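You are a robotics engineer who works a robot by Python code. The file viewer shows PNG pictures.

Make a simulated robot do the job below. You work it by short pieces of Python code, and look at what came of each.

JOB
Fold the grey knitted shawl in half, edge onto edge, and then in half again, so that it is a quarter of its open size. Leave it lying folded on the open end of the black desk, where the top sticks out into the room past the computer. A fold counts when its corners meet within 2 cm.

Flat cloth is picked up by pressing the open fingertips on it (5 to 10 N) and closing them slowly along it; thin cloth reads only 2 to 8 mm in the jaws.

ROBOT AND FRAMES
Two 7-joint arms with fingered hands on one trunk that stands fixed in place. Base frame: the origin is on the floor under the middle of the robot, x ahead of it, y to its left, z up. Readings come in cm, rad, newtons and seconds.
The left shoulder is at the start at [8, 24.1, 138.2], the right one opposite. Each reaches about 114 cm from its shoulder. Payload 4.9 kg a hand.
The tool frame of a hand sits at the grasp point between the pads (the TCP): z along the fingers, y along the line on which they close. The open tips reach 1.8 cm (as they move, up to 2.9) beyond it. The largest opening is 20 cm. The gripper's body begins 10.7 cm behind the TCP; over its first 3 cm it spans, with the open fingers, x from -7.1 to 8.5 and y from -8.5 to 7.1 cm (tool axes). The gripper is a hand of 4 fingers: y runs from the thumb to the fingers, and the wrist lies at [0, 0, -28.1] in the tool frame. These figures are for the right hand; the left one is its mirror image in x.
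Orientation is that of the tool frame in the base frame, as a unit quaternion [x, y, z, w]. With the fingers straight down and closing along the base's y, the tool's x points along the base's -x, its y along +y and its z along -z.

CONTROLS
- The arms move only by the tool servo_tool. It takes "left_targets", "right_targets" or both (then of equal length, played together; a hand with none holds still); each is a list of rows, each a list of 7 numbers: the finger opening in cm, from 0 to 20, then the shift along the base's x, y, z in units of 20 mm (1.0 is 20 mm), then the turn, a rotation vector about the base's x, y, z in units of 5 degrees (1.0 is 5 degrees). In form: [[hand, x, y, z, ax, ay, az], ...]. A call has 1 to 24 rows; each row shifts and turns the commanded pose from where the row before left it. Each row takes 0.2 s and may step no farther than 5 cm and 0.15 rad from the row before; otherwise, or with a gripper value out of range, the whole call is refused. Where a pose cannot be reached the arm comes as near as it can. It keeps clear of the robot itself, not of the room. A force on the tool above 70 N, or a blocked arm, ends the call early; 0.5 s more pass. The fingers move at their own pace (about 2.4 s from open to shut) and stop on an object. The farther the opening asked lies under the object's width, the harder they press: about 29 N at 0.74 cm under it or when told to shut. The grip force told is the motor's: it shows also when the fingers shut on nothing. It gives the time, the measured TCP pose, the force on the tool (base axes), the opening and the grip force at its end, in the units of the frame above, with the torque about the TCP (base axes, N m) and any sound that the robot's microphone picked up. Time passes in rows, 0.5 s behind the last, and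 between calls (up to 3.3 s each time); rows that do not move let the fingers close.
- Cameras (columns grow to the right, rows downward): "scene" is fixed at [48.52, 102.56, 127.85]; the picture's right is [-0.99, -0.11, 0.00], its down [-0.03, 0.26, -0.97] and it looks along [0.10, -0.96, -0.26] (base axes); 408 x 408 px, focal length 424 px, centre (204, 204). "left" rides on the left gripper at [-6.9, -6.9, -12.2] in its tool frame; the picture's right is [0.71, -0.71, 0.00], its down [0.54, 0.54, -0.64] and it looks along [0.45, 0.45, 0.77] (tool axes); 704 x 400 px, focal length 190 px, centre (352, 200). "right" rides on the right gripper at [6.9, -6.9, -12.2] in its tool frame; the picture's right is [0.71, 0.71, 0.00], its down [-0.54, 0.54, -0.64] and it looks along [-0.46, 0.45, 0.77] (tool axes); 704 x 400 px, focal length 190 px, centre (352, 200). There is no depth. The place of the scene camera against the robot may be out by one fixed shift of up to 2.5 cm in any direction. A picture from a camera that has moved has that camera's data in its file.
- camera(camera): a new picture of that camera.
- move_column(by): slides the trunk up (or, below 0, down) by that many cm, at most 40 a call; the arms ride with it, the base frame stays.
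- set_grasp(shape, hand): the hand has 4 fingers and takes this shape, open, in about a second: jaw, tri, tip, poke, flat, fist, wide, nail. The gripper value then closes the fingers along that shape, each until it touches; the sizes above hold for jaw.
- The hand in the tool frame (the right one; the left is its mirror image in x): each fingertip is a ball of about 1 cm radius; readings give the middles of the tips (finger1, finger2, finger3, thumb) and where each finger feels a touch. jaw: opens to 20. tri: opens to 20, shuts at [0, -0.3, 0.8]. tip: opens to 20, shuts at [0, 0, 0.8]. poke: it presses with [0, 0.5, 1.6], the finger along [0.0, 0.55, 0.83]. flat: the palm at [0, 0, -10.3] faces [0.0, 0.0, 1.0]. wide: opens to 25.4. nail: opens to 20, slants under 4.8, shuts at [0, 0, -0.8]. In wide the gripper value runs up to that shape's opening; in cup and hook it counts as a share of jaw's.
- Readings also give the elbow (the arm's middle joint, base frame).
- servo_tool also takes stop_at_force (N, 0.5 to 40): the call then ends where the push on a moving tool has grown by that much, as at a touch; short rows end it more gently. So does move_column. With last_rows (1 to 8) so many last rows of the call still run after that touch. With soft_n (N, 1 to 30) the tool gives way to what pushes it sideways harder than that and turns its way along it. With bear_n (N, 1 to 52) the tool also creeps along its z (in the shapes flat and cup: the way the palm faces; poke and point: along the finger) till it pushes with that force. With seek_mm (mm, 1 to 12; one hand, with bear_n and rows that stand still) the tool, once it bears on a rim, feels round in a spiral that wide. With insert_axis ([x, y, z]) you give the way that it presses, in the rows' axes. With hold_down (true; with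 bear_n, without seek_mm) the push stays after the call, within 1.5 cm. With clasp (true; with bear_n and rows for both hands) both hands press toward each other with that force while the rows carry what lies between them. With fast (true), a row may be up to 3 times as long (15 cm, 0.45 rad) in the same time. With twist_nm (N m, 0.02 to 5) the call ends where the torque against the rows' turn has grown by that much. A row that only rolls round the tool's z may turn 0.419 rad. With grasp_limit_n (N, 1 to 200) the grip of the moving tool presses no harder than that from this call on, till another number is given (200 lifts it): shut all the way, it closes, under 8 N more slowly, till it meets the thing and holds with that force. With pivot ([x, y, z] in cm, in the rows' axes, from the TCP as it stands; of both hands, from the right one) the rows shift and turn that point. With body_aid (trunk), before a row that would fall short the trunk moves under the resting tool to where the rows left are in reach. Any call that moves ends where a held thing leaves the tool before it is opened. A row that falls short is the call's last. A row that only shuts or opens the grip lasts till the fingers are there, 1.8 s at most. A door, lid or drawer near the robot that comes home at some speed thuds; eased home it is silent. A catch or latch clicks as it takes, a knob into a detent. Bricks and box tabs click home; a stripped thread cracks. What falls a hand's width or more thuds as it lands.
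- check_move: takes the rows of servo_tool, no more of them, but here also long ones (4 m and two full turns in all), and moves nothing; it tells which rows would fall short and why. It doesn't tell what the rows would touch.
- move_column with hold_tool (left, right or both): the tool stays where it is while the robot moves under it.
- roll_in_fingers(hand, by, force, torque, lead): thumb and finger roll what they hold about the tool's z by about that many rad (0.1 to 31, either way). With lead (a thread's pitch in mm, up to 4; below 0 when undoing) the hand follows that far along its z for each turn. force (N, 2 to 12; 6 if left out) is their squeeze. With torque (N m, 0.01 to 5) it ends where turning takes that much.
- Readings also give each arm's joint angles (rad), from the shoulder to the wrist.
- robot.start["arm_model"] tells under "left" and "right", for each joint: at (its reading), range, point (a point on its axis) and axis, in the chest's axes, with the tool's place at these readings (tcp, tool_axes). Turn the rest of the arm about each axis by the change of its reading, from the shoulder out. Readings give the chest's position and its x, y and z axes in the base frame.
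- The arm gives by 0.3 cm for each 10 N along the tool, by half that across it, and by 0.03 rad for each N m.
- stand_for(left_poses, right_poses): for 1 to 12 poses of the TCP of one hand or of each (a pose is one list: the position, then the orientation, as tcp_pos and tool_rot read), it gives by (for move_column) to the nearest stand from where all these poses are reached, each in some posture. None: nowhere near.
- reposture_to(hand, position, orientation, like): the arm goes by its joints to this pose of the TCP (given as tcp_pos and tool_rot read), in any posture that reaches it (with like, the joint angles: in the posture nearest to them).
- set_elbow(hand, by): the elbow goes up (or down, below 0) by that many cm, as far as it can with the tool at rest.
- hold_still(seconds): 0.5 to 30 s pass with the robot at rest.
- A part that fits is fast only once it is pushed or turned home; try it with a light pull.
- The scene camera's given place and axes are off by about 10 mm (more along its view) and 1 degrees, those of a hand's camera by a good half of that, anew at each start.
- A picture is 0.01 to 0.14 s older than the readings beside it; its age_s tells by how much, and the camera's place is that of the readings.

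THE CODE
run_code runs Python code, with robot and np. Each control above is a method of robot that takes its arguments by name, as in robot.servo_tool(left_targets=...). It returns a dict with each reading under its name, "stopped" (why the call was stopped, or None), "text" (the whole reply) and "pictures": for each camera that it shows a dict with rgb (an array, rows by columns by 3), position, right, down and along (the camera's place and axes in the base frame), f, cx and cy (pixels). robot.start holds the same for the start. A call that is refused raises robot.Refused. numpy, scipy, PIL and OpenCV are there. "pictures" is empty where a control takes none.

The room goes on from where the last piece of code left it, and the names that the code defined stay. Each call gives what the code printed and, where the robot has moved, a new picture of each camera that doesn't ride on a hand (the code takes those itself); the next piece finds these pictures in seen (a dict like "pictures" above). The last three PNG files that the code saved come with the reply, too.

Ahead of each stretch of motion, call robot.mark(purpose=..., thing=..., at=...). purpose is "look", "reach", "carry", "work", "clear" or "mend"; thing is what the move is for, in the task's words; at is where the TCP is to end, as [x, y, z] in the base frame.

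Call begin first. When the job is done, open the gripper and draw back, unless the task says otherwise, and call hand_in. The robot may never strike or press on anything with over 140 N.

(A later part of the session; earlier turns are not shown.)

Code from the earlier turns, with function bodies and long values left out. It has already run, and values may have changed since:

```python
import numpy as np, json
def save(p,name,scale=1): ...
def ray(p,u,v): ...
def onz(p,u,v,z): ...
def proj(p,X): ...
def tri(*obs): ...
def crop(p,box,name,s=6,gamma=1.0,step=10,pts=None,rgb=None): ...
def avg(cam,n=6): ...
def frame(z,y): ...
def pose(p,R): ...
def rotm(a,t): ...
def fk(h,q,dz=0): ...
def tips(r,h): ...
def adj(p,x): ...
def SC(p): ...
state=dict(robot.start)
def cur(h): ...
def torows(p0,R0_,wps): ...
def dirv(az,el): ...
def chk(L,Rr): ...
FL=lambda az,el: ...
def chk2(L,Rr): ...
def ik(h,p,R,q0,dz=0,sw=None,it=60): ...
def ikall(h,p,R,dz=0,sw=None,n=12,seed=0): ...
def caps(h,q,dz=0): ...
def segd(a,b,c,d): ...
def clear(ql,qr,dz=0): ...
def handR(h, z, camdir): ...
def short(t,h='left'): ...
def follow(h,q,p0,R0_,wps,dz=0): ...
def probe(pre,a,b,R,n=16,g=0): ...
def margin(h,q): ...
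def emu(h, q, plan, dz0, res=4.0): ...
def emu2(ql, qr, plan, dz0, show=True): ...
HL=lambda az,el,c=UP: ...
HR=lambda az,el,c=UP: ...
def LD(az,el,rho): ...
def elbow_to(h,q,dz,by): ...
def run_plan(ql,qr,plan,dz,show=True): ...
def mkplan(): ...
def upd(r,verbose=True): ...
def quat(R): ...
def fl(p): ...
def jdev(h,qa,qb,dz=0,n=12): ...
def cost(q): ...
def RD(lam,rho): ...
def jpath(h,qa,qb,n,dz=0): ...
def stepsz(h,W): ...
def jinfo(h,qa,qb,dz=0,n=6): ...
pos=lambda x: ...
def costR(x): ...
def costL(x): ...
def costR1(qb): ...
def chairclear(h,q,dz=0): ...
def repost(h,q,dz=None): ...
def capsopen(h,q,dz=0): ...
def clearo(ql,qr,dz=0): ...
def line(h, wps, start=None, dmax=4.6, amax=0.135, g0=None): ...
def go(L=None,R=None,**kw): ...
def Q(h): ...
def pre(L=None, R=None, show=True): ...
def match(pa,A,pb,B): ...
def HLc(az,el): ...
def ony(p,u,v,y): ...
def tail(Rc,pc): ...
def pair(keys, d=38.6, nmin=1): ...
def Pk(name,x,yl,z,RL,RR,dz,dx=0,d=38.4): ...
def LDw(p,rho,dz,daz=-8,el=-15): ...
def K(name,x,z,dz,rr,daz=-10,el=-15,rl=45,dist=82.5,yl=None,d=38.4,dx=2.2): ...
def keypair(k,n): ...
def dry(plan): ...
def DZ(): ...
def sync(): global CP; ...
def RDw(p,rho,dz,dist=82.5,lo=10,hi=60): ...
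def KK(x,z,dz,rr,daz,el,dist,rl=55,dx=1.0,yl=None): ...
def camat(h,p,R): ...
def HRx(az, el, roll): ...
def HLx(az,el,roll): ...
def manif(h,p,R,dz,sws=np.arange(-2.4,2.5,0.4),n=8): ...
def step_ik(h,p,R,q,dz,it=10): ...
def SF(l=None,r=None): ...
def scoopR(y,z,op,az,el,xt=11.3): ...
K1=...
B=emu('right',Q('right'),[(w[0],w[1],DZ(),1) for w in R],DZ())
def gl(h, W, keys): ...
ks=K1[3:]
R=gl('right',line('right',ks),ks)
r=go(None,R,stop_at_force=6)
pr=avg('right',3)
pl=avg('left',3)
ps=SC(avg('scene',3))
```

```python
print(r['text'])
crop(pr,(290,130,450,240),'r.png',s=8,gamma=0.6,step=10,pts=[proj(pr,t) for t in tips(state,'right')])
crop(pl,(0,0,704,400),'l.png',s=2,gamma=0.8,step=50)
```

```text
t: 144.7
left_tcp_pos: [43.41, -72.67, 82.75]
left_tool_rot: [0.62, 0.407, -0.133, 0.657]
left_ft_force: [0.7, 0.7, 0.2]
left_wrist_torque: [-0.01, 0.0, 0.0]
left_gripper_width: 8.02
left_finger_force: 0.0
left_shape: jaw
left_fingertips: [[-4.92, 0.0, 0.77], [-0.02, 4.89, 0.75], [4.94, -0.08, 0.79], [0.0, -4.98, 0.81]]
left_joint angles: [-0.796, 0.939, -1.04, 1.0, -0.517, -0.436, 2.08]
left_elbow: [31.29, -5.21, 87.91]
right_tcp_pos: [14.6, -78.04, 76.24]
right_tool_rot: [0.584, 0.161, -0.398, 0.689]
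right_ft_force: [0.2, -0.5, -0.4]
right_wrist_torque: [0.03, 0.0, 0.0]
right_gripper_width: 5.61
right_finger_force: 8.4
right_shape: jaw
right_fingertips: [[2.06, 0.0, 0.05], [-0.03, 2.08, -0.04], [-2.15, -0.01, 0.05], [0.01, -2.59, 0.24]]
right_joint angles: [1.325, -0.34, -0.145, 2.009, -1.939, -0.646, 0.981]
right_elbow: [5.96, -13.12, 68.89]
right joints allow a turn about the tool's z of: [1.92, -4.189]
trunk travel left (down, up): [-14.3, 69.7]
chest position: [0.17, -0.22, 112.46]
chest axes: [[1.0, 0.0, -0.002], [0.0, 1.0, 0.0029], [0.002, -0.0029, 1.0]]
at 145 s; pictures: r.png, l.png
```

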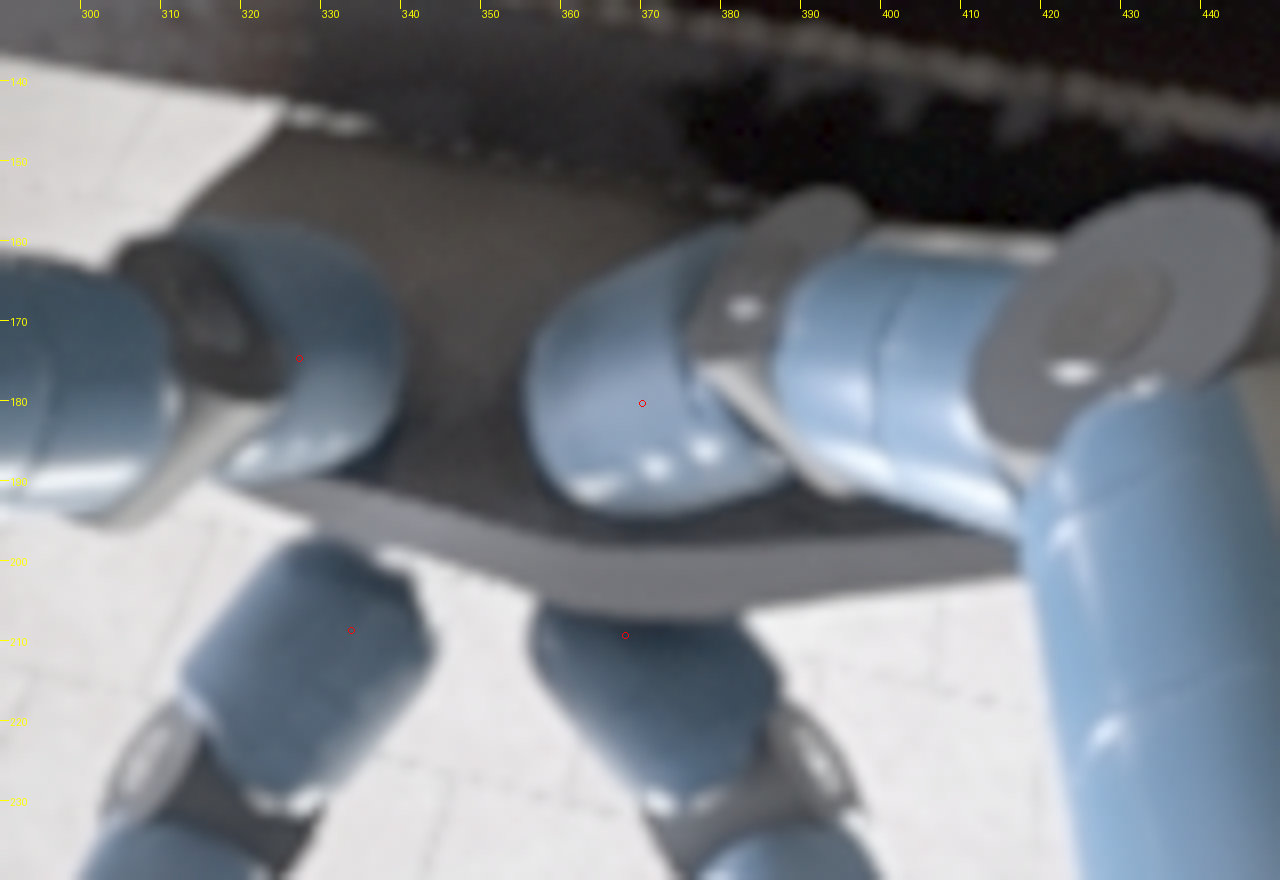

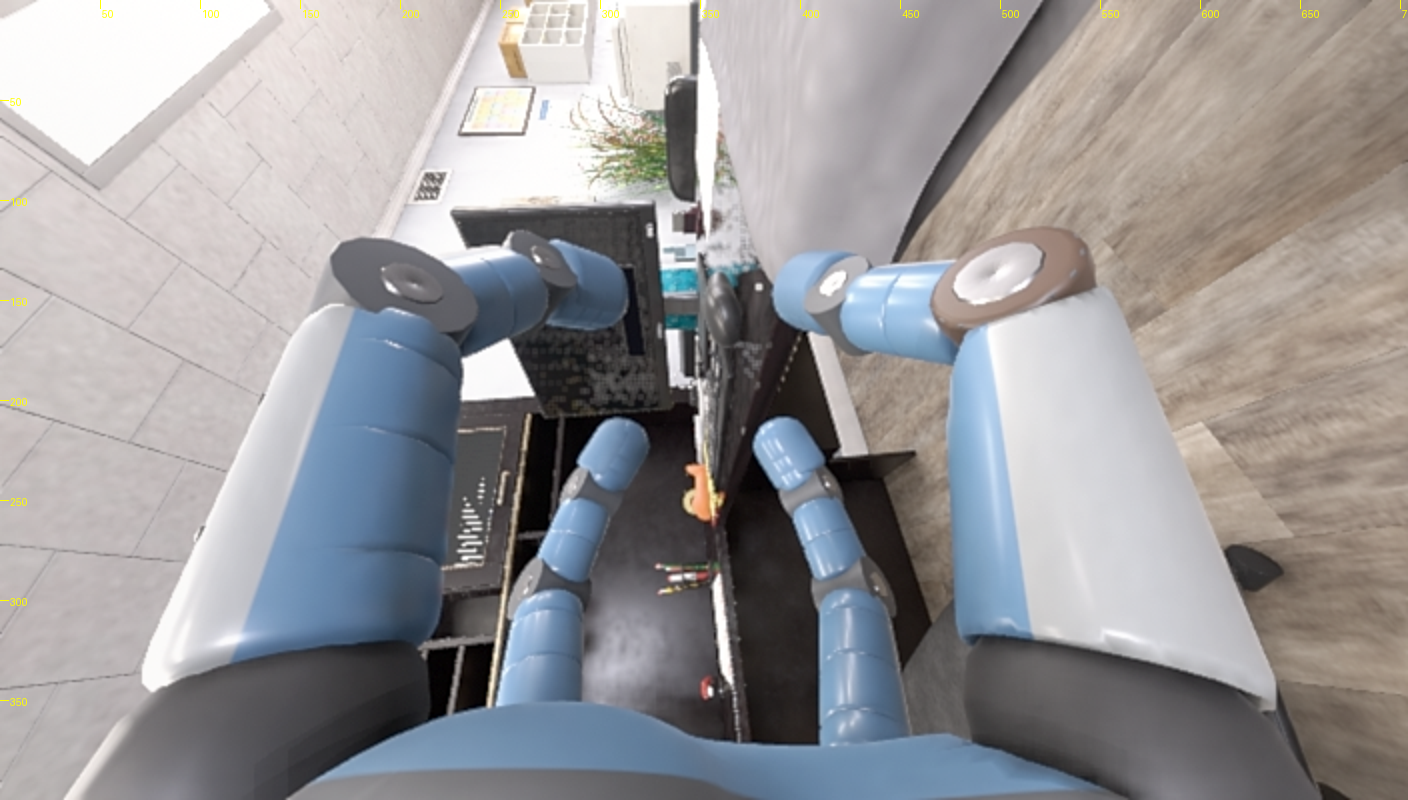

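```python
c1=camat('right',[14.46,-75.92,74.04],HRx(-96,12,180))
print('slab corner',tri((pr,180.5,100),(c1,184,128)))
for z in (75.6,76,76.4): print(z,[onz(pr,u,v,z).round(1) for u,v in((317,190),(340,192),(368,198),(415,197))])
print('slab top edge',[onz(pr,u,v,75.6).round(1) for u,v in((200,125),(260,134),(325,143),(380,155))])
print('slab low edge',[ony(pr,u,v,-83.3).round(1) for u,v in((180,100),(260,111),(350,127),(450,146))])
```

```text
slab corner (array([ -7.1, -85. ,  74.9]), [0.1, 0.1])
75.6 [array([ 12. , -77.4,  75.6]), array([ 13.8, -77.7,  75.6]), array([ 16. , -77.7,  75.6]), array([ 19.5, -78.7,  75.6])]
76 [array([ 11.8, -77.7,  76. ]), array([ 13.7, -78. ,  76. ]), array([ 16., -78.,  76.]), array([ 19.6, -79.1,  76. ])]
76.4 [array([ 11.6, -78. ,  76.4]), array([ 13.6, -78.3,  76.4]), array([ 15.9, -78.3,  76.4]), array([ 19.7, -79.4,  76.4])]
slab top edge [array([ -2.8, -82.3,  75.6]), array([  3.9, -82.6,  75.6]), array([ 10.7, -83. ,  75.6]), array([ 16.1, -82.7,  75.6])]
slab low edge [array([ -4.7, -83.3,  73.8]), array([  4.4, -83.3,  73.5]), array([ 13.1, -83.3,  73.7]), array([ 21.5, -83.3,  73.9])]
at 145 s; pictures: none, as the robot has not moved
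```

```python
p0,R0=cur('right')
R=[(p0+[0,0,0.3],R0,6.5),(p0+[-0.1,-0.3,0.7],HRx(-105,12,180),6.5)]+line('right',[([13.2,-80.0,77.0],HRx(-111,1,180),6.5,4)],start=(p0+[-0.1,-0.3,0.7],HRx(-105,12,180)))
print(stepsz('right',R));pre(None,R)
r=go(None,R,stop_at_force=4)
print(tips(state,'right'))
pr=avg('right',3)
crop(pr,(230,100,490,260),'r.png',s=5,gamma=0.6,step=10,pts=[proj(pr,t) for t in tips(state,'right')])
ps=SC(avg('scene',3));crop(ps,(290,180,370,240),'s.png',s=12,gamma=0.7)
```

```text
[0.53 0.06]
left 6 [-0.8   0.94 -1.04  1.   -0.52 -0.44  2.08] e0.00 (0.92, 7) [32. -5. 87.]
right 6 [ 1.47 -0.27 -0.29  2.14 -1.35 -0.77  0.36] e0.01 (0.4, 1) [  8. -16.  68.]
clear (np.float64(3.7), 'cam', 'palm') | every row is in reach
t 147.0 stopped None dz -25.6
  left [43.43, -72.67, 82.74] q [-0.8   0.94 -1.04  1.   -0.52 -0.44  2.08] el [31.29, -5.21, 87.91] w 8.02 gf 0.1 F [-0.3, -0.6, 0.4]
  right [13.07, -80.12, 77.06] q [ 1.47 -0.27 -0.3   2.14 -1.36 -0.78  0.37] el [8.42, -15.88, 68.38] w 6.5 gf 0.1 F [0.0, 1.6, -0.4]
   ["right joints allow a turn about the tool's z of: [2.618, -3.316]"]
[[ 15.49 -82.02  74.08]
 [ 15.5  -81.9   80.1 ]
 [  9.94 -79.69  79.99]
 [ 10.03 -79.95  74.07]]
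at 148 s; pictures: scene, r.png, s.png
```

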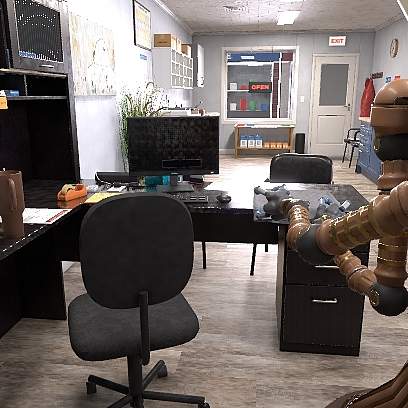

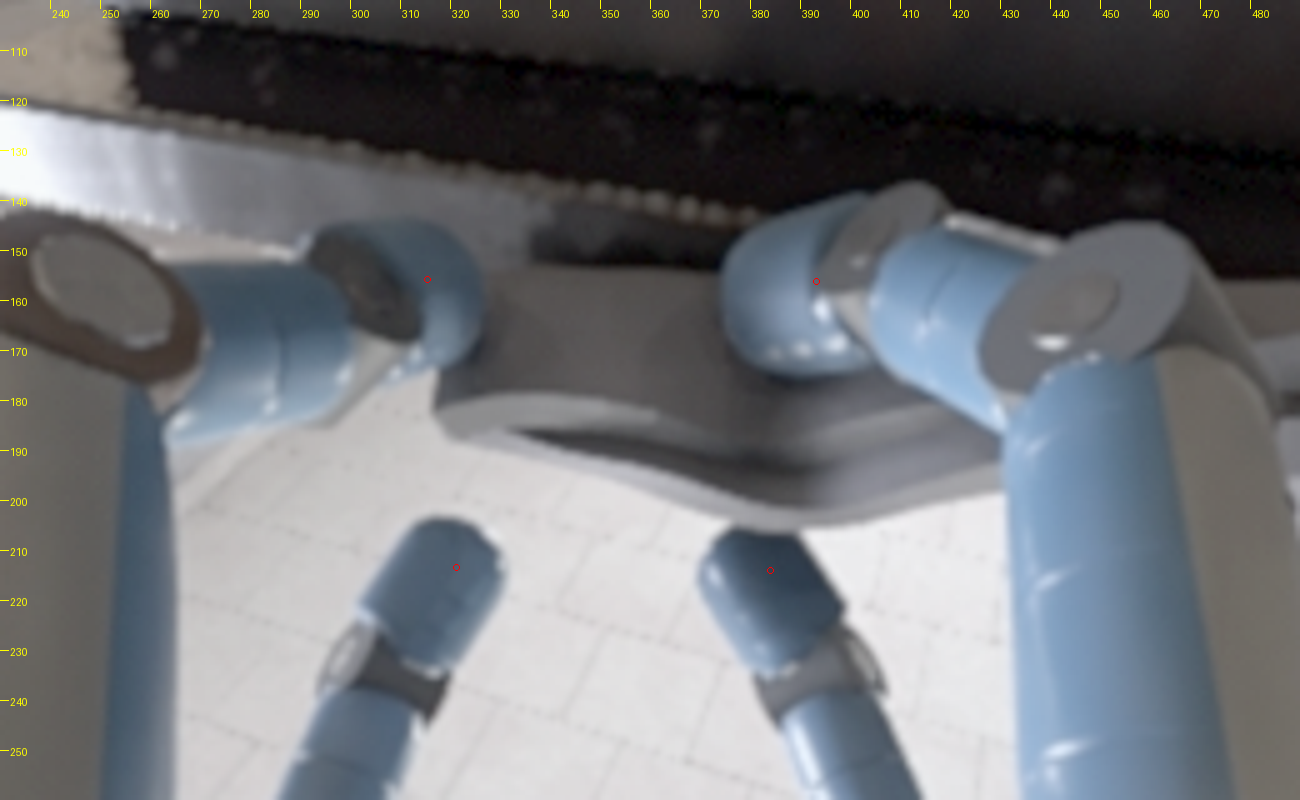

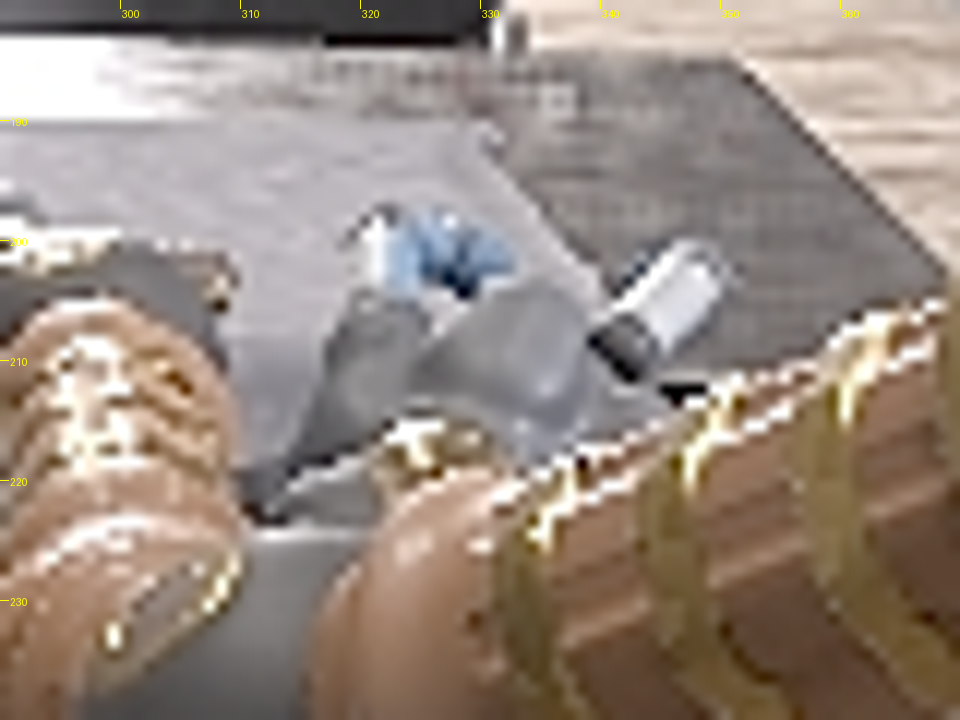

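```python
for u,v in ((317,182),(320,188),(340,179),(385,190),(385,205)):
    print((u,v),[(q.round(1),round(np.hypot(q[1]+83,q[2]-75.8),1)) for q in [onz(pr,u,v,z) for z in (73.5,74.2,75,75.8,76.6)]])
print(pr['position'])
```

```text
(317, 182) [(array([ 12.3, -76.3,  73.5]), np.float64(7.0)), (array([ 11.7, -77.2,  74.2]), np.float64(6.0)), (array([ 11.1, -78.1,  75. ]), np.float64(4.9)), (array([ 10.4, -79.1,  75.8]), np.float64(3.9)), (array([  9.8, -80. ,  76.6]), np.float64(3.1))]
(320, 188) [(array([ 12.7, -75.9,  73.5]), np.float64(7.5)), (array([ 12.2, -76.7,  74.2]), np.float64(6.5)), (array([ 11.6, -77.6,  75. ]), np.float64(5.5)), (array([ 11. , -78.5,  75.8]), np.float64(4.5)), (array([ 10.4, -79.4,  76.6]), np.float64(3.7))]
(340, 179) [(array([ 13.4, -77.1,  73.5]), np.float64(6.3)), (array([ 12.9, -78. ,  74.2]), np.float64(5.2)), (array([ 12.4, -79. ,  75. ]), np.float64(4.0)), (array([ 11.9, -80.1,  75.8]), np.float64(2.9)), (array([ 11.4, -81.1,  76.6]), np.float64(2.0))]
(385, 190) [(array([ 16. , -77. ,  73.5]), np.float64(6.4)), (array([ 15.9, -77.9,  74.2]), np.float64(5.3)), (array([ 15.7, -79. ,  75. ]), np.float64(4.1)), (array([ 15.6, -80. ,  75.8]), np.float64(3.0)), (array([ 15.4, -81. ,  76.6]), np.float64(2.1))]
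(385, 205) [(array([ 16.3, -75.8,  73.5]), np.float64(7.5)), (array([ 16.2, -76.6,  74.2]), np.float64(6.6)), (array([ 16.1, -77.5,  75. ]), np.float64(5.5)), (array([ 16. , -78.4,  75.8]), np.float64(4.6)), (array([ 15.8, -79.3,  76.6]), np.float64(3.8))]
[ 17.34 -68.86  67.23]
at 148 s; pictures: none, as the robot has not moved
```

```python
p0,R0=cur('right')
R=[(p0+d,R0,6.5) for d in np.array([[0,0.3,-0.6],[0.4,0.4,-1.0],[1.1,0.4,-1.0],[1.6,0.3,-0.5],[1.6,0.2,0.2]])]
r=go(None,R,stop_at_force=4)
print(tips(state,'right'))
pr=avg('right',3)
crop(pr,(230,100,490,260),'r.png',s=5,gamma=0.6,step=10,pts=[proj(pr,t) for t in tips(state,'right')])
ps=SC(avg('scene',3));crop(ps,(290,180,370,240),'s.png',s=12,gamma=0.7)
```

```text
t 149.6 stopped None dz -25.6
  left [43.42, -72.67, 82.74] q [-0.8   0.94 -1.04  1.   -0.52 -0.44  2.08] el [31.29, -5.21, 87.91] w 8.02 gf 0.1 F [-0.2, 0.6, -0.5]
  right [14.81, -79.81, 77.16] q [ 1.44 -0.26 -0.32  2.13 -1.38 -0.82  0.38] el [8.38, -16.36, 68.21] w 6.54 gf 0.0 F [0.0, -0.2, 0.5]
   ["right joints allow a turn about the tool's z of: [2.618, -3.316]"]
[[ 17.24 -81.72  74.19]
 [ 17.23 -81.58  80.21]
 [ 11.68 -79.38  80.08]
 [ 11.78 -79.64  74.16]]
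at 150 s; pictures: scene, r.png, s.png
```

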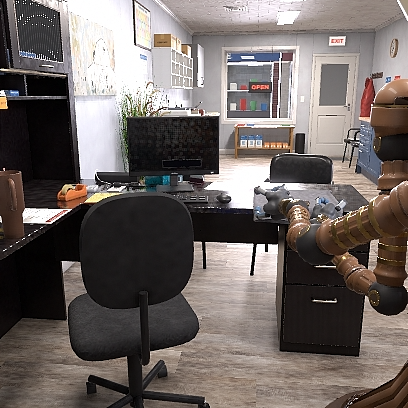

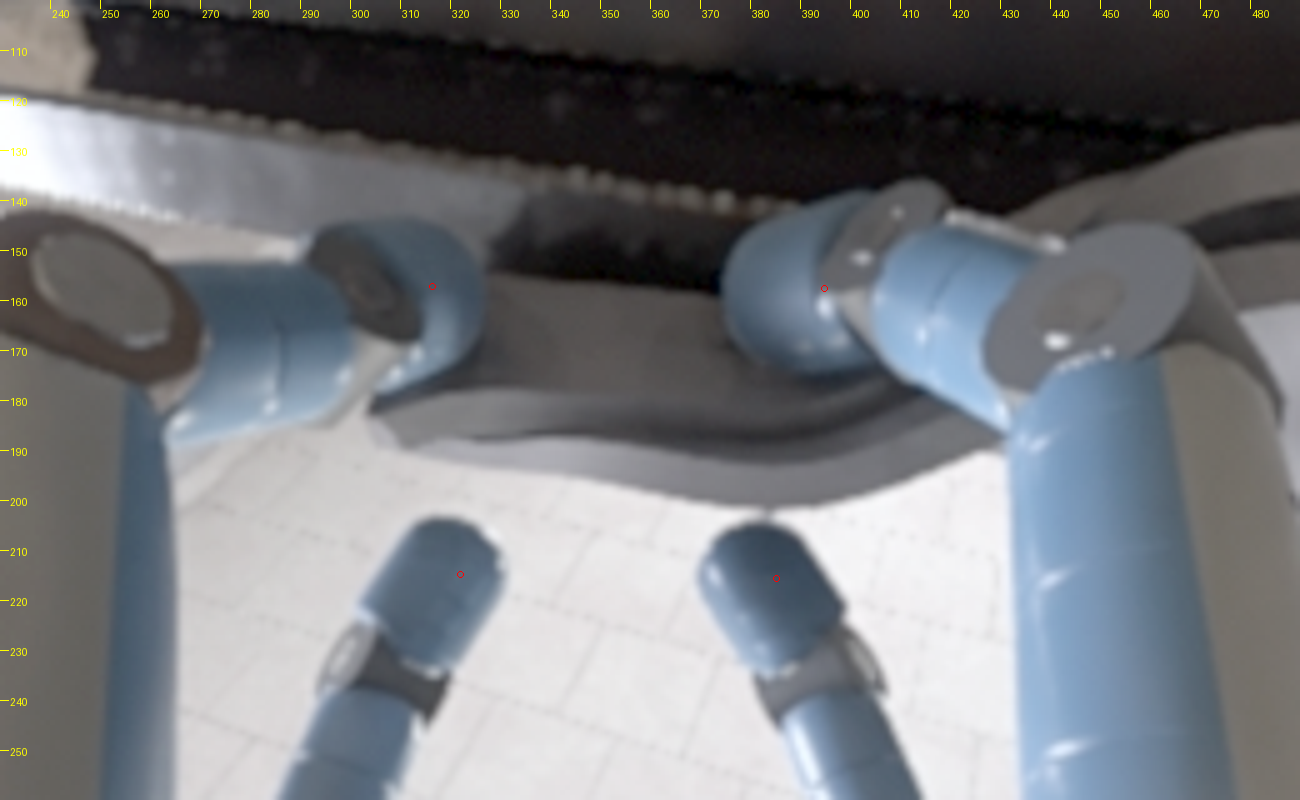

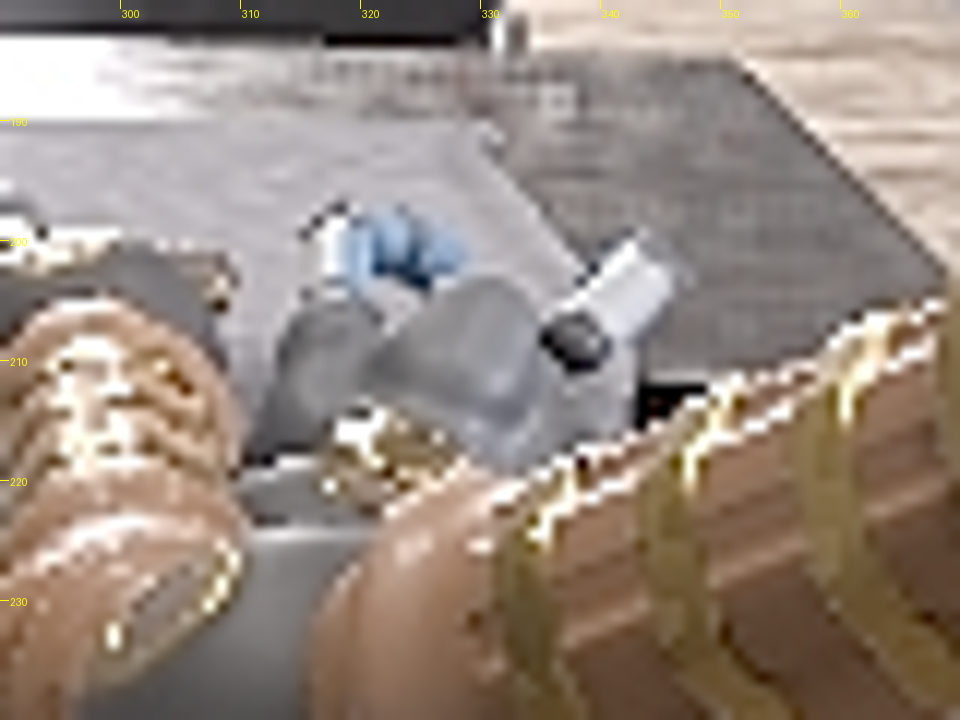

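```python
p0,R0=cur('right')
R=[(p0+np.array([-0.8,-0.5,-0.7])*min(1,(i+1)/3),R0,0) for i in range(6)]
r=go(None,R)
print(tips(state,'right'))
pr=avg('right',3)
crop(pr,(230,100,490,260),'r.png',s=5,gamma=0.6,step=10,pts=[proj(pr,t) for t in tips(state,'right')])
ps=SC(avg('scene',3));crop(ps,(290,180,370,240),'s.png',s=12,gamma=0.7)
```

```text
t 151.3 stopped None dz -25.6
  left [43.42, -72.67, 82.75] q [-0.8   0.94 -1.04  1.   -0.52 -0.44  2.08] el [31.29, -5.21, 87.91] w 8.02 gf 0.1 F [0.2, 1.0, -0.1]
  right [13.84, -80.38, 76.44] q [ 1.45 -0.26 -0.3   2.11 -1.38 -0.8   0.4 ] el [8.45, -16.72, 68.19] w 1.9 gf 0.1 F [-0.1, -0.4, 0.3]
   ["right joints allow a turn about the tool's z of: [2.618, -3.316]"]
[[ 15.03 -81.89  74.93]
 [ 14.87 -81.75  77.84]
 [ 12.23 -80.7   77.79]
 [ 12.16 -80.72  75.01]]
at 152 s; pictures: scene, r.png, s.png
```

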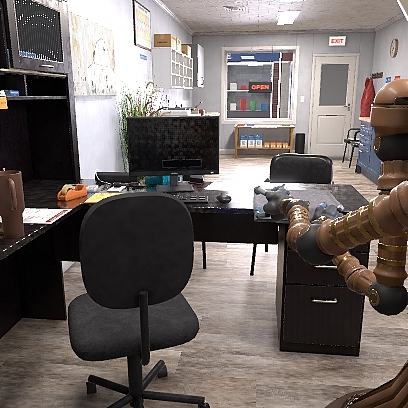

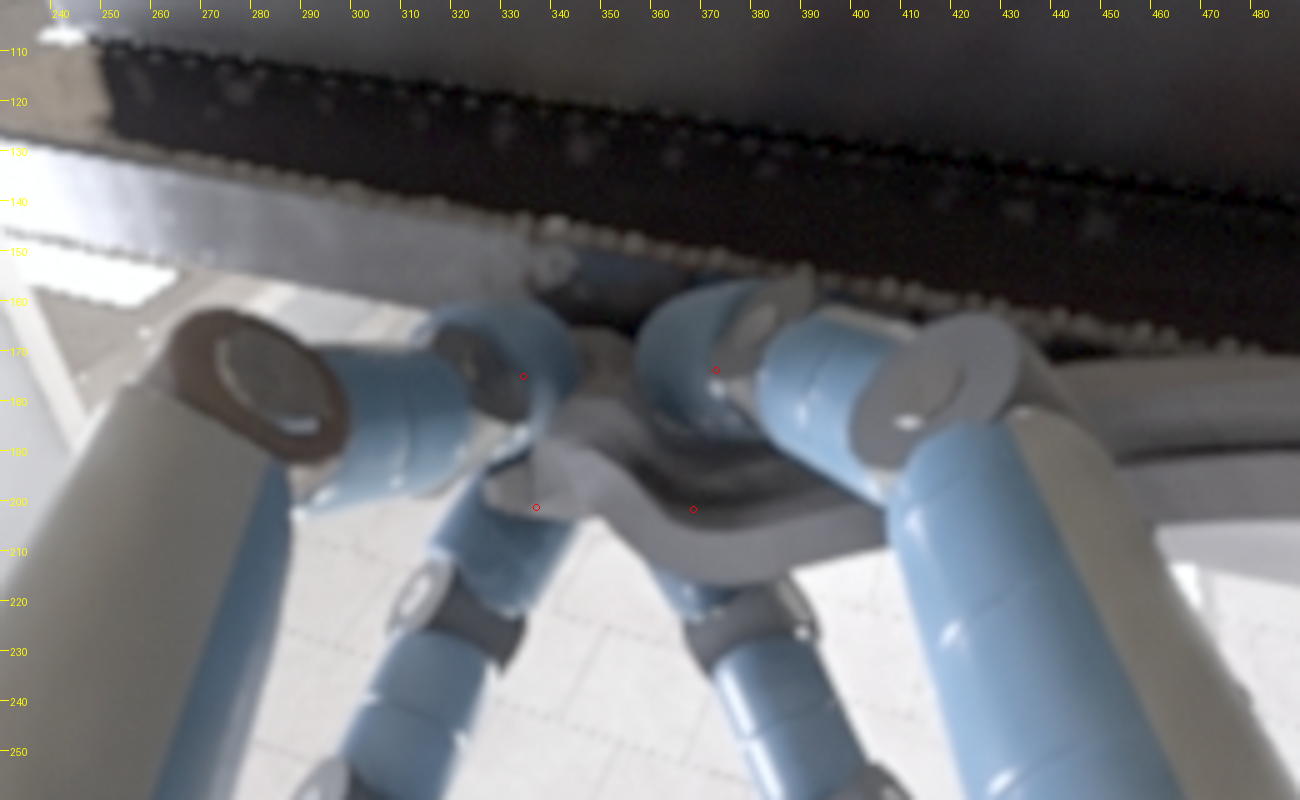

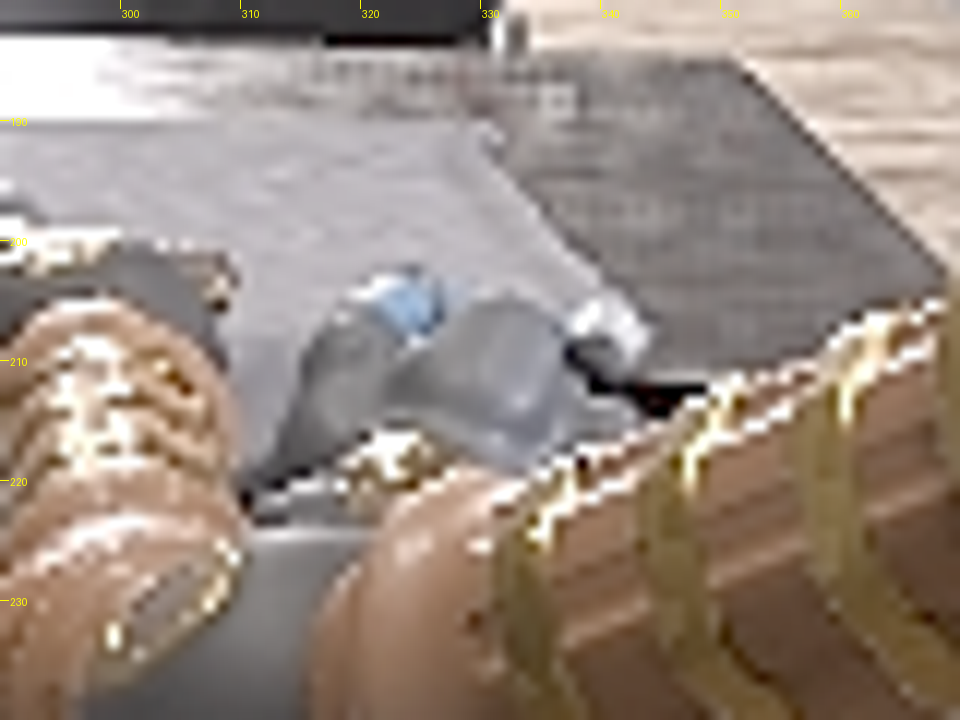

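```python
r=robot.camera(camera='right');print(r['text'])
pr=avg('right',3)
crop(pr,(290,140,430,240),'r.png',s=9,gamma=0.6,step=10)
```

```text
taken
at 153 s; pictures: r.png
```

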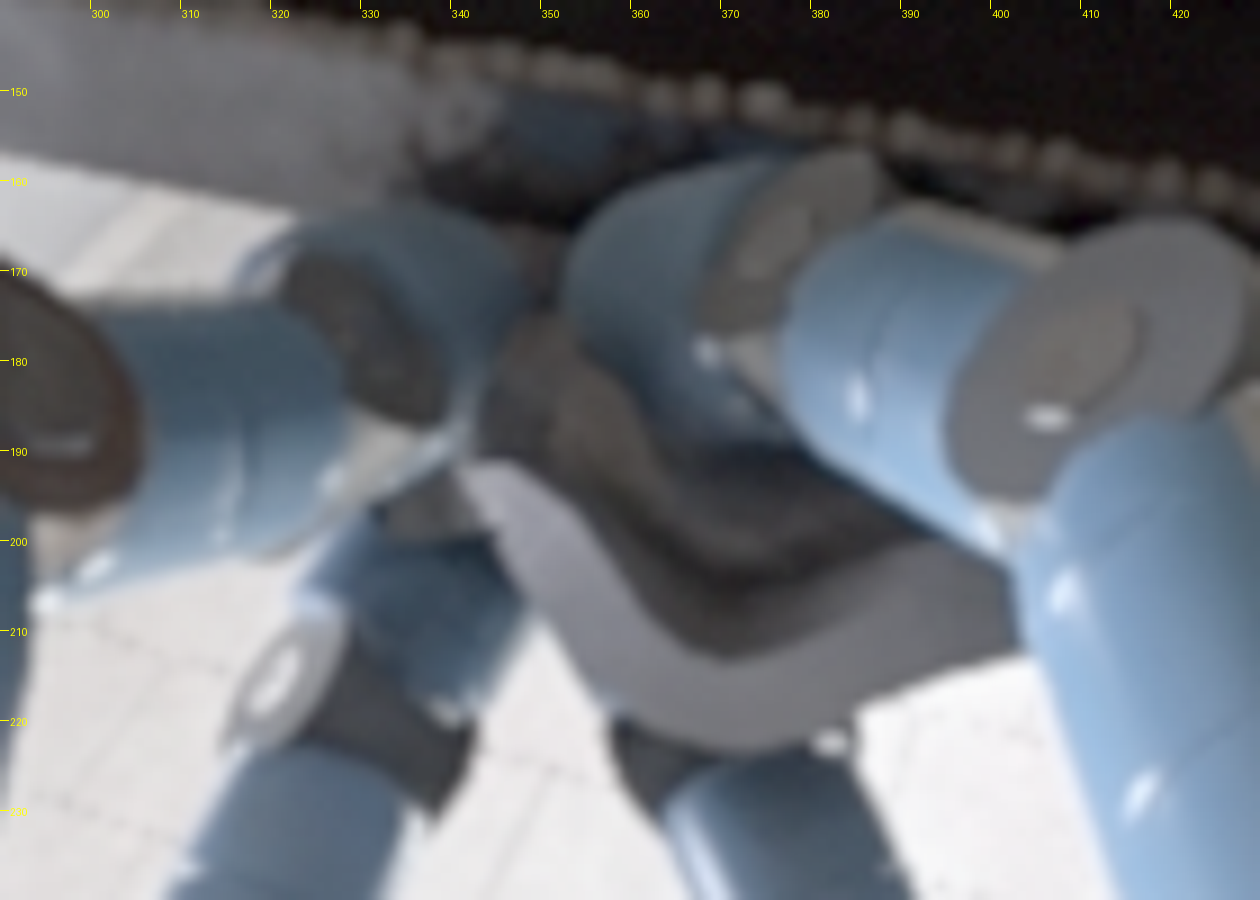

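```python
robot.mark(purpose='reach',thing='near end of the fold of the grey shawl',at=[46.3,-79.8,76])
r=upd(robot.move_column(by=-9,hold_tool='right'))
print(tips(state,'right'),state['right_fingertips'])
pl2=pl;pl=avg('left',3);pr=avg('right',3)
crop(pl,(150,0,554,300),'l.png',s=3,gamma=0.8,step=20)
crop(pr,(250,100,704,300),'r.png',s=3,gamma=0.6,step=20)
ps=SC(avg('scene',3));crop(ps,(240,170,380,260),'s.png',s=8,gamma=0.7)
```

```text
t 154.8 stopped None dz -34.5
  left [43.35, -72.55, 73.86] q [-0.79  0.94 -1.05  1.   -0.52 -0.44  2.1 ] el [31.74, -4.95, 79.04] w 8.02 gf 0.1 F [-0.8, -0.2, 0.5]
  right [13.88, -80.33, 76.49] q [ 1.48 -0.19 -0.35  2.28 -1.19 -0.89  0.11] el [8.95, -19.3, 58.81] w 0.7 gf 15.0 F [0.5, -1.1, -0.2]
[[ 14.66 -81.46  75.09]
 [ 14.08 -81.23  77.32]
 [ 12.97 -81.01  77.42]
 [ 12.41 -80.75  75.31]] [[1.8, -0.2, 0.74], [-0.21, 0.94, 0.78], [-1.07, 0.23, 0.98], [-0.02, -1.7, 0.91]]
at 155 s; pictures: scene, l.png, r.png, s.png
```

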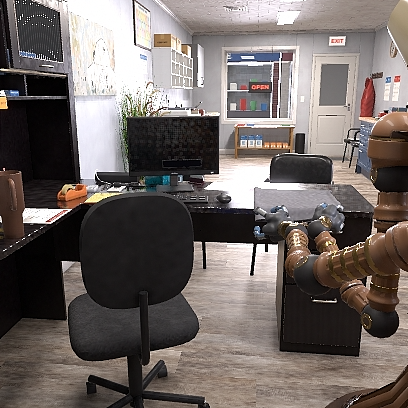

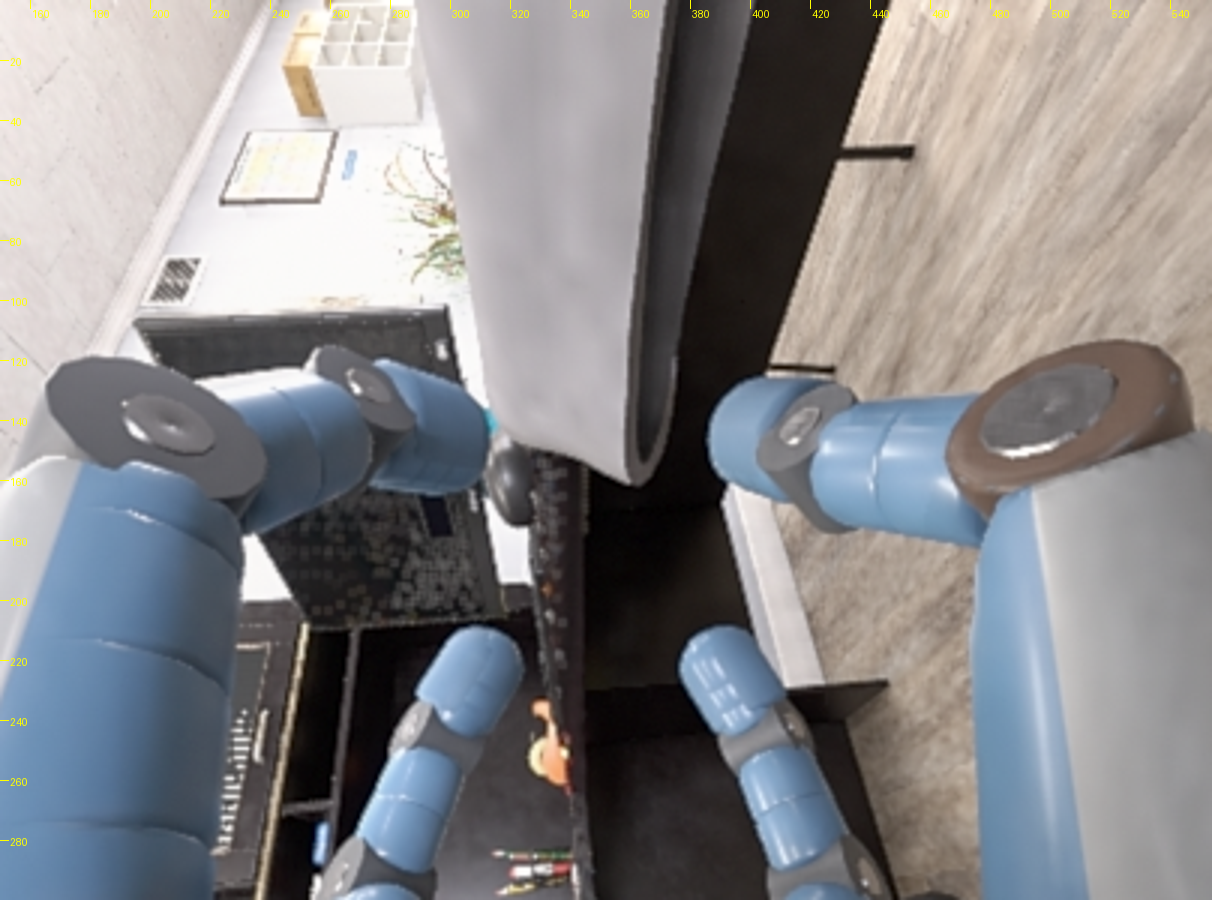

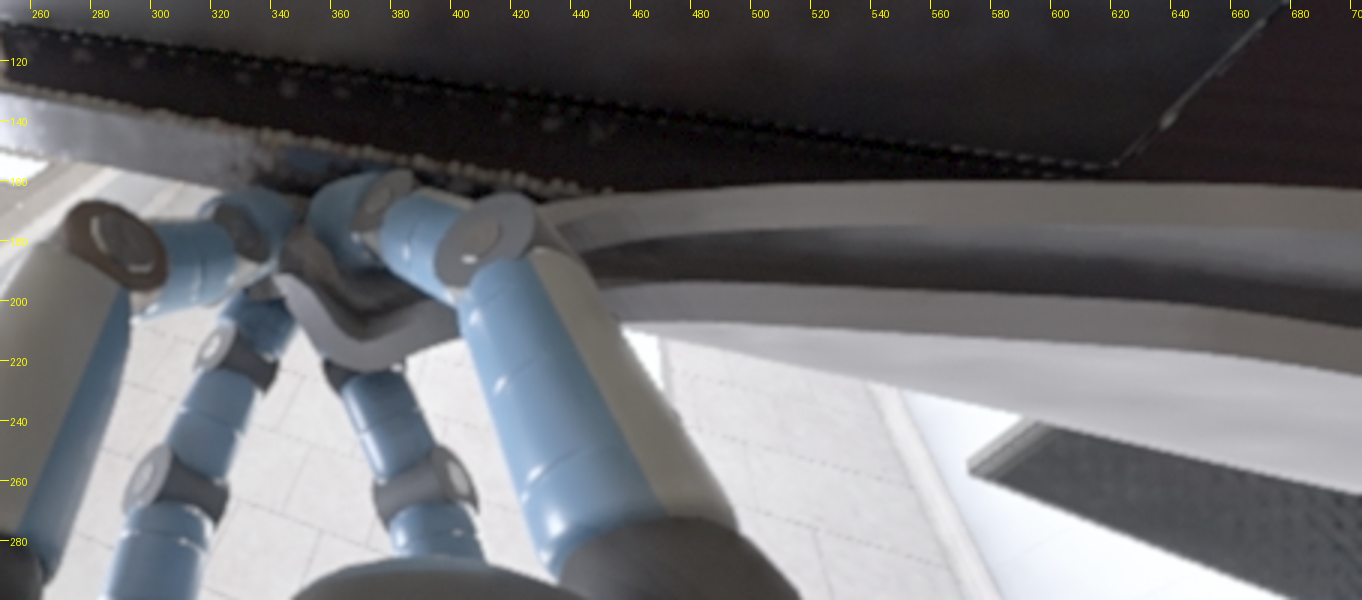

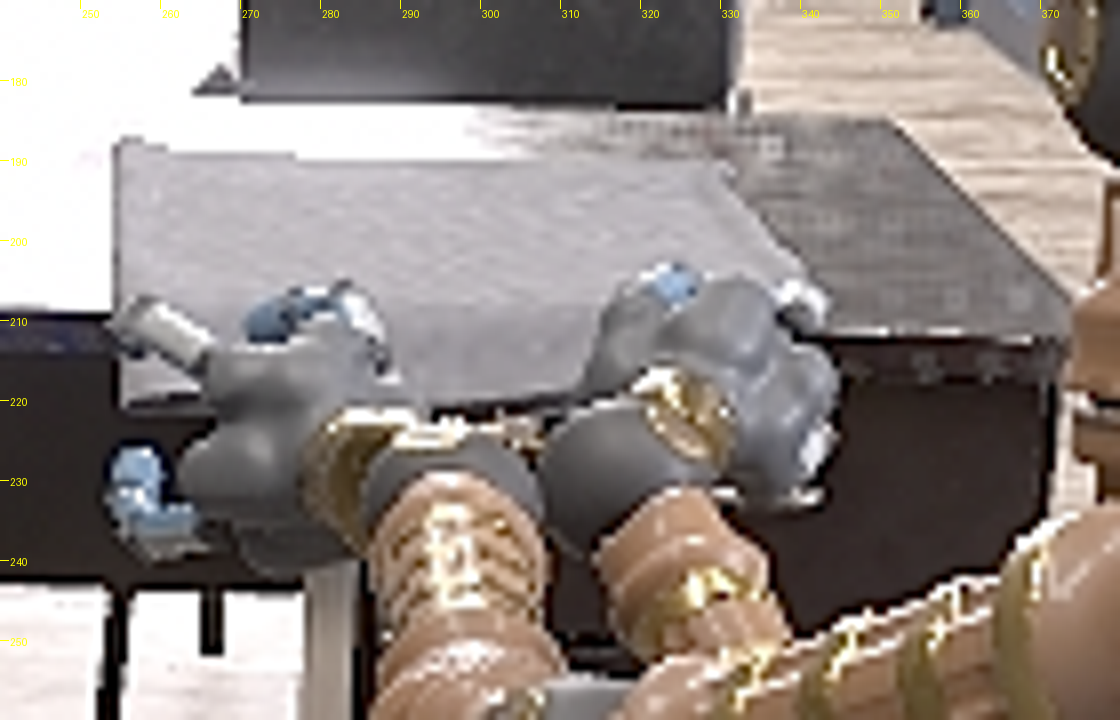

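```python
print('P',tri((pl,362,160),(ps,255,220.5)))
print(match(pl,[(371,5),(367,50),(363,90),(360,120),(359,145)],pl2,[(525,0),(500,42),(475,82),(460,103),(450,125),(440,150)]))
for u,v in ((362,160),(359,145),(374,125),(373,140),(378,95),(386,60)):print((u,v),[ony(pl,u,v,y).round(1) for y in(-78,-79,-80)])
print('ridge',[onz(pl,u,v,z).round(1) for u,v,z in((320,146,76.5),(340,152,75))])
print(tips(state,'left'),pl['position'])
```

```text
P (array([ 48.4, -80.3,  71.4]), [0.27, 0.27])
(371, 5) [522.7   3.8] (array([ 34. , -79.2,  72.4]), [0.02, 0.02])
(367, 50) [497.7  45.6] (array([ 36.1, -79.1,  72.4]), [0.01, 0.01])
(363, 90) [472.3  85.8] (array([ 38.8, -79.3,  72.4]), [0.03, 0.03])
(360, 120) [454.5 115. ] (array([ 41.6, -79.3,  72.5]), [0.02, 0.02])
(359, 145) [444.5 138.6] (array([ 44. , -78.8,  72.5]), [0.03, 0.03])
None
(362, 160) [array([ 45.5, -78. ,  72.1]), array([ 46.7, -79. ,  71.9]), array([ 47.9, -80. ,  71.7])]
(359, 145) [array([ 43.3, -78. ,  72.6]), array([ 44.3, -79. ,  72.4]), array([ 45.3, -80. ,  72.2])]
(374, 125) [array([ 41. , -78. ,  71.5]), array([ 41.9, -79. ,  71.2]), array([ 42.7, -80. ,  70.9])]
(373, 140) [array([ 42.7, -78. ,  71.3]), array([ 43.7, -79. ,  71.1]), array([ 44.7, -80. ,  70.8])]
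(378, 95) [array([ 38.4, -78. ,  71.5]), array([ 39. , -79. ,  71.3]), array([ 39.7, -80. ,  71. ])]
(386, 60) [array([ 36.1, -78. ,  71.4]), array([ 36.6, -79. ,  71.1]), array([ 37.1, -80. ,  70.8])]
ridge [array([ 45.6, -80.4,  76.5]), array([ 27.7, -63. ,  75. ])]
[[ 40.52 -74.88  77.23]
 [ 46.94 -72.29  77.26]
 [ 46.72 -71.67  70.27]
 [ 40.27 -74.28  70.26]] [ 29.92 -65.09  74.92]
at 155 s; pictures: none, as the robot has not moved
```

```python
def scoopL(x,y,z,op,az,el,roll=90):
    R=HLx(az,el,roll);r_=op/2+1
    T=np.array([[r_,0,.8],[0,r_,.8],[-r_,0,.8],[0,-r_,.8]])@R.T
    lo=T[np.argsort(T[:,2])[:2]];t=lo[lo[:,0].argmax()];p=np.array([x,y,z])-t
    return (p,R,op)
def tipsat(k):
    r_=k[2]/2+1;return k[0]+np.array([[r_,0,.8],[0,r_,.8],[-r_,0,.8],[0,-r_,.8]])@k[1].T
sync()
KL=[scoopL(46.2,-76,69.1,11,-77,-7)+(3,),scoopL(46.2,-80.9,69.1,11,-77,-7)+(4,),scoopL(46.2,-80.9,70.5,10.5,-77,-7)+(2,),scoopL(46.1,-79.9,72,9,-77,-8)+(2,),scoopL(46,-79.4,73.3,7,-76,-9)+(2,),scoopL(46,-80.1,74.2,5.5,-74,-10)+(2,)]
for k in KL:print(k[0].round(1),tipsat(k).round(1).tolist())
L=gl('left',line('left',KL),KL)+[(np.array([45.2,-80,76.7]),HLx(-73,-11,90),0)]
pre(L,None)
A=emu('left',Q('left'),[(w[0],w[1],DZ(),1) for w in L],DZ());print([(round(a[-1][1],1),round(float(a[-1][0][3]),2)) for a in A])
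```

```text
[ 41.7 -76.8  73.8] [[46.2, -76.0, 69.1], [46.5, -77.1, 78.2], [37.5, -79.2, 78.2], [37.2, -78.1, 69.1]]
[ 41.7 -81.7  73.8] [[46.2, -80.9, 69.1], [46.5, -82.0, 78.2], [37.5, -84.1, 78.2], [37.2, -83.0, 69.1]]
[ 41.8 -81.6  75. ] [[46.2, -80.9, 70.5], [46.4, -81.9, 79.3], [37.8, -83.9, 79.3], [37.6, -82.9, 70.5]]
[ 42.3 -80.5  76. ] [[46.1, -79.9, 72.0], [46.3, -81.0, 79.7], [38.8, -82.7, 79.7], [38.5, -81.6, 72.0]]
[ 42.8 -79.9  76.6] [[46.0, -79.4, 73.3], [46.2, -80.4, 79.6], [40.1, -81.9, 79.6], [39.8, -80.9, 73.3]]
[ 43.4 -80.5  77. ] [[46.0, -80.1, 74.2], [46.3, -81.0, 79.4], [41.2, -82.4, 79.4], [40.9, -81.6, 74.2]]
left 16 [-1.21  1.29 -0.15  0.06 -0.96  0.06  1.88] e1.31 (0.03, 4) [ 23. -17.  95.]
right 16 [ 1.48 -0.19 -0.35  2.28 -1.19 -0.89  0.11] e0.00 (0.29, 4) [  9. -20.  59.]
clear (np.float64(0.1), 'cam', 'palm') | left hand would fall short: row 7 (row 7: the arm is stretched; short by 1.1 cm and 0.0 rad; another posture of the arm reaches the last pose; with body_aid the robot looks for a place from which the rows are in reach)
[(0.0, 0.94), (0.0, 0.86), (0.0, 0.77), (0.0, 0.68), (0.0, 0.56), (0.0, 0.38), (0.7, 0.19), (0.6, 0.19), (0.4, 0.19), (0.1, 0.06), (0.7, 0.06), (1.0, 0.06), (1.3, 0.06), (1.1, 0.06), (0.8, 0.06), (0.7, 0.06)]
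at 155 s; pictures: scene
```

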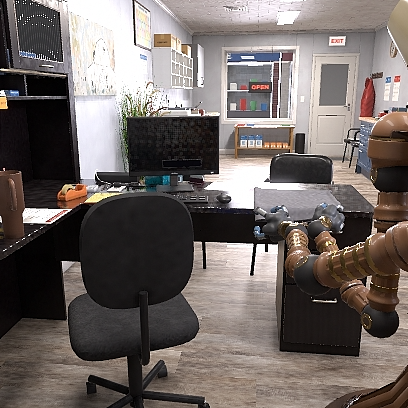

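```python
print(state['trunk travel left (down, up)'])
KL=[scoopL(46.4,-76,69.1,11,-75,-7)+(3,),scoopL(46.4,-80.6,69.1,11,-75,-7)+(4,),scoopL(46.4,-80.6,70.5,10.5,-75,-7)+(2,),scoopL(46.3,-79.7,72,9,-75,-8)+(2,),scoopL(46.2,-79.2,73.3,7,-75,-9)+(2,),scoopL(46.1,-80.0,74.2,5.5,-74,-10)+(2,)]
for k in KL:print(k[0].round(1),tipsat(k).round(1).tolist())
L=gl('left',line('left',KL),KL)+[(np.array([45.2,-80,76.7]),HLx(-73,-11,90),0)]
for by in (3,5):
    o=np.array([0,0,by]);W=[(w[0]+o,w[1],w[2]) for w in L]
    A=emu('left',Q('left'),[(w[0],w[1],DZ(),1) for w in W],DZ());print([(round(a[-1][1],1),round(float(a[-1][0][3]),2)) for a in A])
    print(chk2(W,None))
```

```text
[-5.3, 78.7]
[ 41.9 -77.   73.8] [[46.4, -76.0, 69.1], [46.7, -77.1, 78.2], [37.8, -79.5, 78.2], [37.5, -78.4, 69.1]]
[ 41.9 -81.6  73.8] [[46.4, -80.6, 69.1], [46.7, -81.7, 78.2], [37.8, -84.1, 78.2], [37.5, -83.0, 69.1]]
[ 42.1 -81.5  75. ] [[46.4, -80.6, 70.5], [46.7, -81.6, 79.3], [38.1, -83.9, 79.3], [37.9, -82.9, 70.5]]
[ 42.5 -80.5  76. ] [[46.3, -79.7, 72.0], [46.6, -80.7, 79.7], [39.1, -82.8, 79.7], [38.8, -81.7, 72.0]]
[ 43.1 -79.7  76.6] [[46.2, -79.2, 73.3], [46.5, -80.2, 79.6], [40.3, -81.8, 79.6], [40.1, -80.8, 73.3]]
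[ 43.5 -80.4  77. ] [[46.1, -80.0, 74.2], [46.4, -80.9, 79.4], [41.3, -82.3, 79.4], [41.0, -81.5, 74.2]]
[(0.0, 0.99), (0.0, 0.92), (0.0, 0.83), (0.0, 0.75), (0.0, 0.66), (0.0, 0.54), (0.0, 0.35), (0.0, 0.38), (0.0, 0.42), (0.0, 0.52), (0.0, 0.59), (0.0, 0.63), (0.0, 0.66), (0.0, 0.63), (0.0, 0.6), (0.0, 0.57)]
every row is in reach
[(0.0, 1.02), (0.0, 0.95), (0.0, 0.87), (0.0, 0.8), (0.0, 0.71), (0.0, 0.6), (0.0, 0.46), (0.0, 0.48), (0.0, 0.51), (0.0, 0.58), (0.0, 0.64), (0.0, 0.67), (0.0, 0.7), (0.0, 0.67), (0.1, 0.64), (0.0, 0.62)]
every row is in reach
at 155 s; pictures: scene
```

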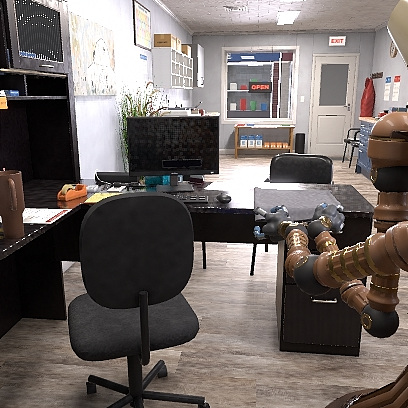

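```python
t=chk2(L,None);print(t)
if 'short' in t: r=upd(robot.move_column(by=-3.5,hold_tool='both'))
sync()
ks=KL[:3];L=line('left',ks);L=L[:3]+gl('left',L,ks)[3:]
print(chk2(L,None))
r=go(L,None,stop_at_force=5)
print(tips(state,'left'))
pl=avg('left',3)
crop(pl,(200,50,520,300),'l.png',s=4,gamma=0.7,step=20)
ps=SC(avg('scene',3));crop(ps,(240,190,320,250),'s.png',s=12,gamma=0.7)
```

```text
left hand would fall short: row 6, 7 (row 6: the arm is stretched; short by 0.5 cm and 0.0 rad; another posture of the arm reaches the last pose; with body_aid the robot looks for a place from which the rows are in reach)
t 156.1 stopped None dz -37.8
  left [43.32, -72.7, 73.81] q [-0.76  0.98 -1.09  1.06 -0.41 -0.49  2.02] el [33.01, -5.22, 77.05] w 8.02 gf 0.0 F [0.0, -0.4, 0.9]
  right [13.87, -80.35, 76.45] q [ 1.48 -0.14 -0.36  2.33 -1.13 -0.95  0.01] el [9.18, -21.15, 55.28] w 0.7 gf 14.8 F [0.0, -0.1, 0.1]
every row is in reach
t 161.4 stopped None dz -37.9
  left [42.11, -81.49, 75.06] q [-1.04  1.18 -0.98  0.48 -0.54 -0.14  2.22] el [26.34, -14.28, 85.26] w 8.58 gf 0.8 F [-0.4, -0.3, -0.4]
  right [13.88, -80.35, 76.44] q [ 1.48 -0.14 -0.36  2.34 -1.12 -0.95  0.  ] el [9.22, -21.16, 55.0] w 0.7 gf 14.8 F [0.2, -0.2, -0.3]
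   ["left joints allow a turn about the tool's z of: [6.283, -3.142]"]
[[ 38.93 -83.64  78.57]
 [ 45.96 -81.64  78.61]
 [ 45.74 -80.88  71.35]
 [ 38.66 -82.82  71.27]]
at 161 s; pictures: scene, l.png, s.png
```

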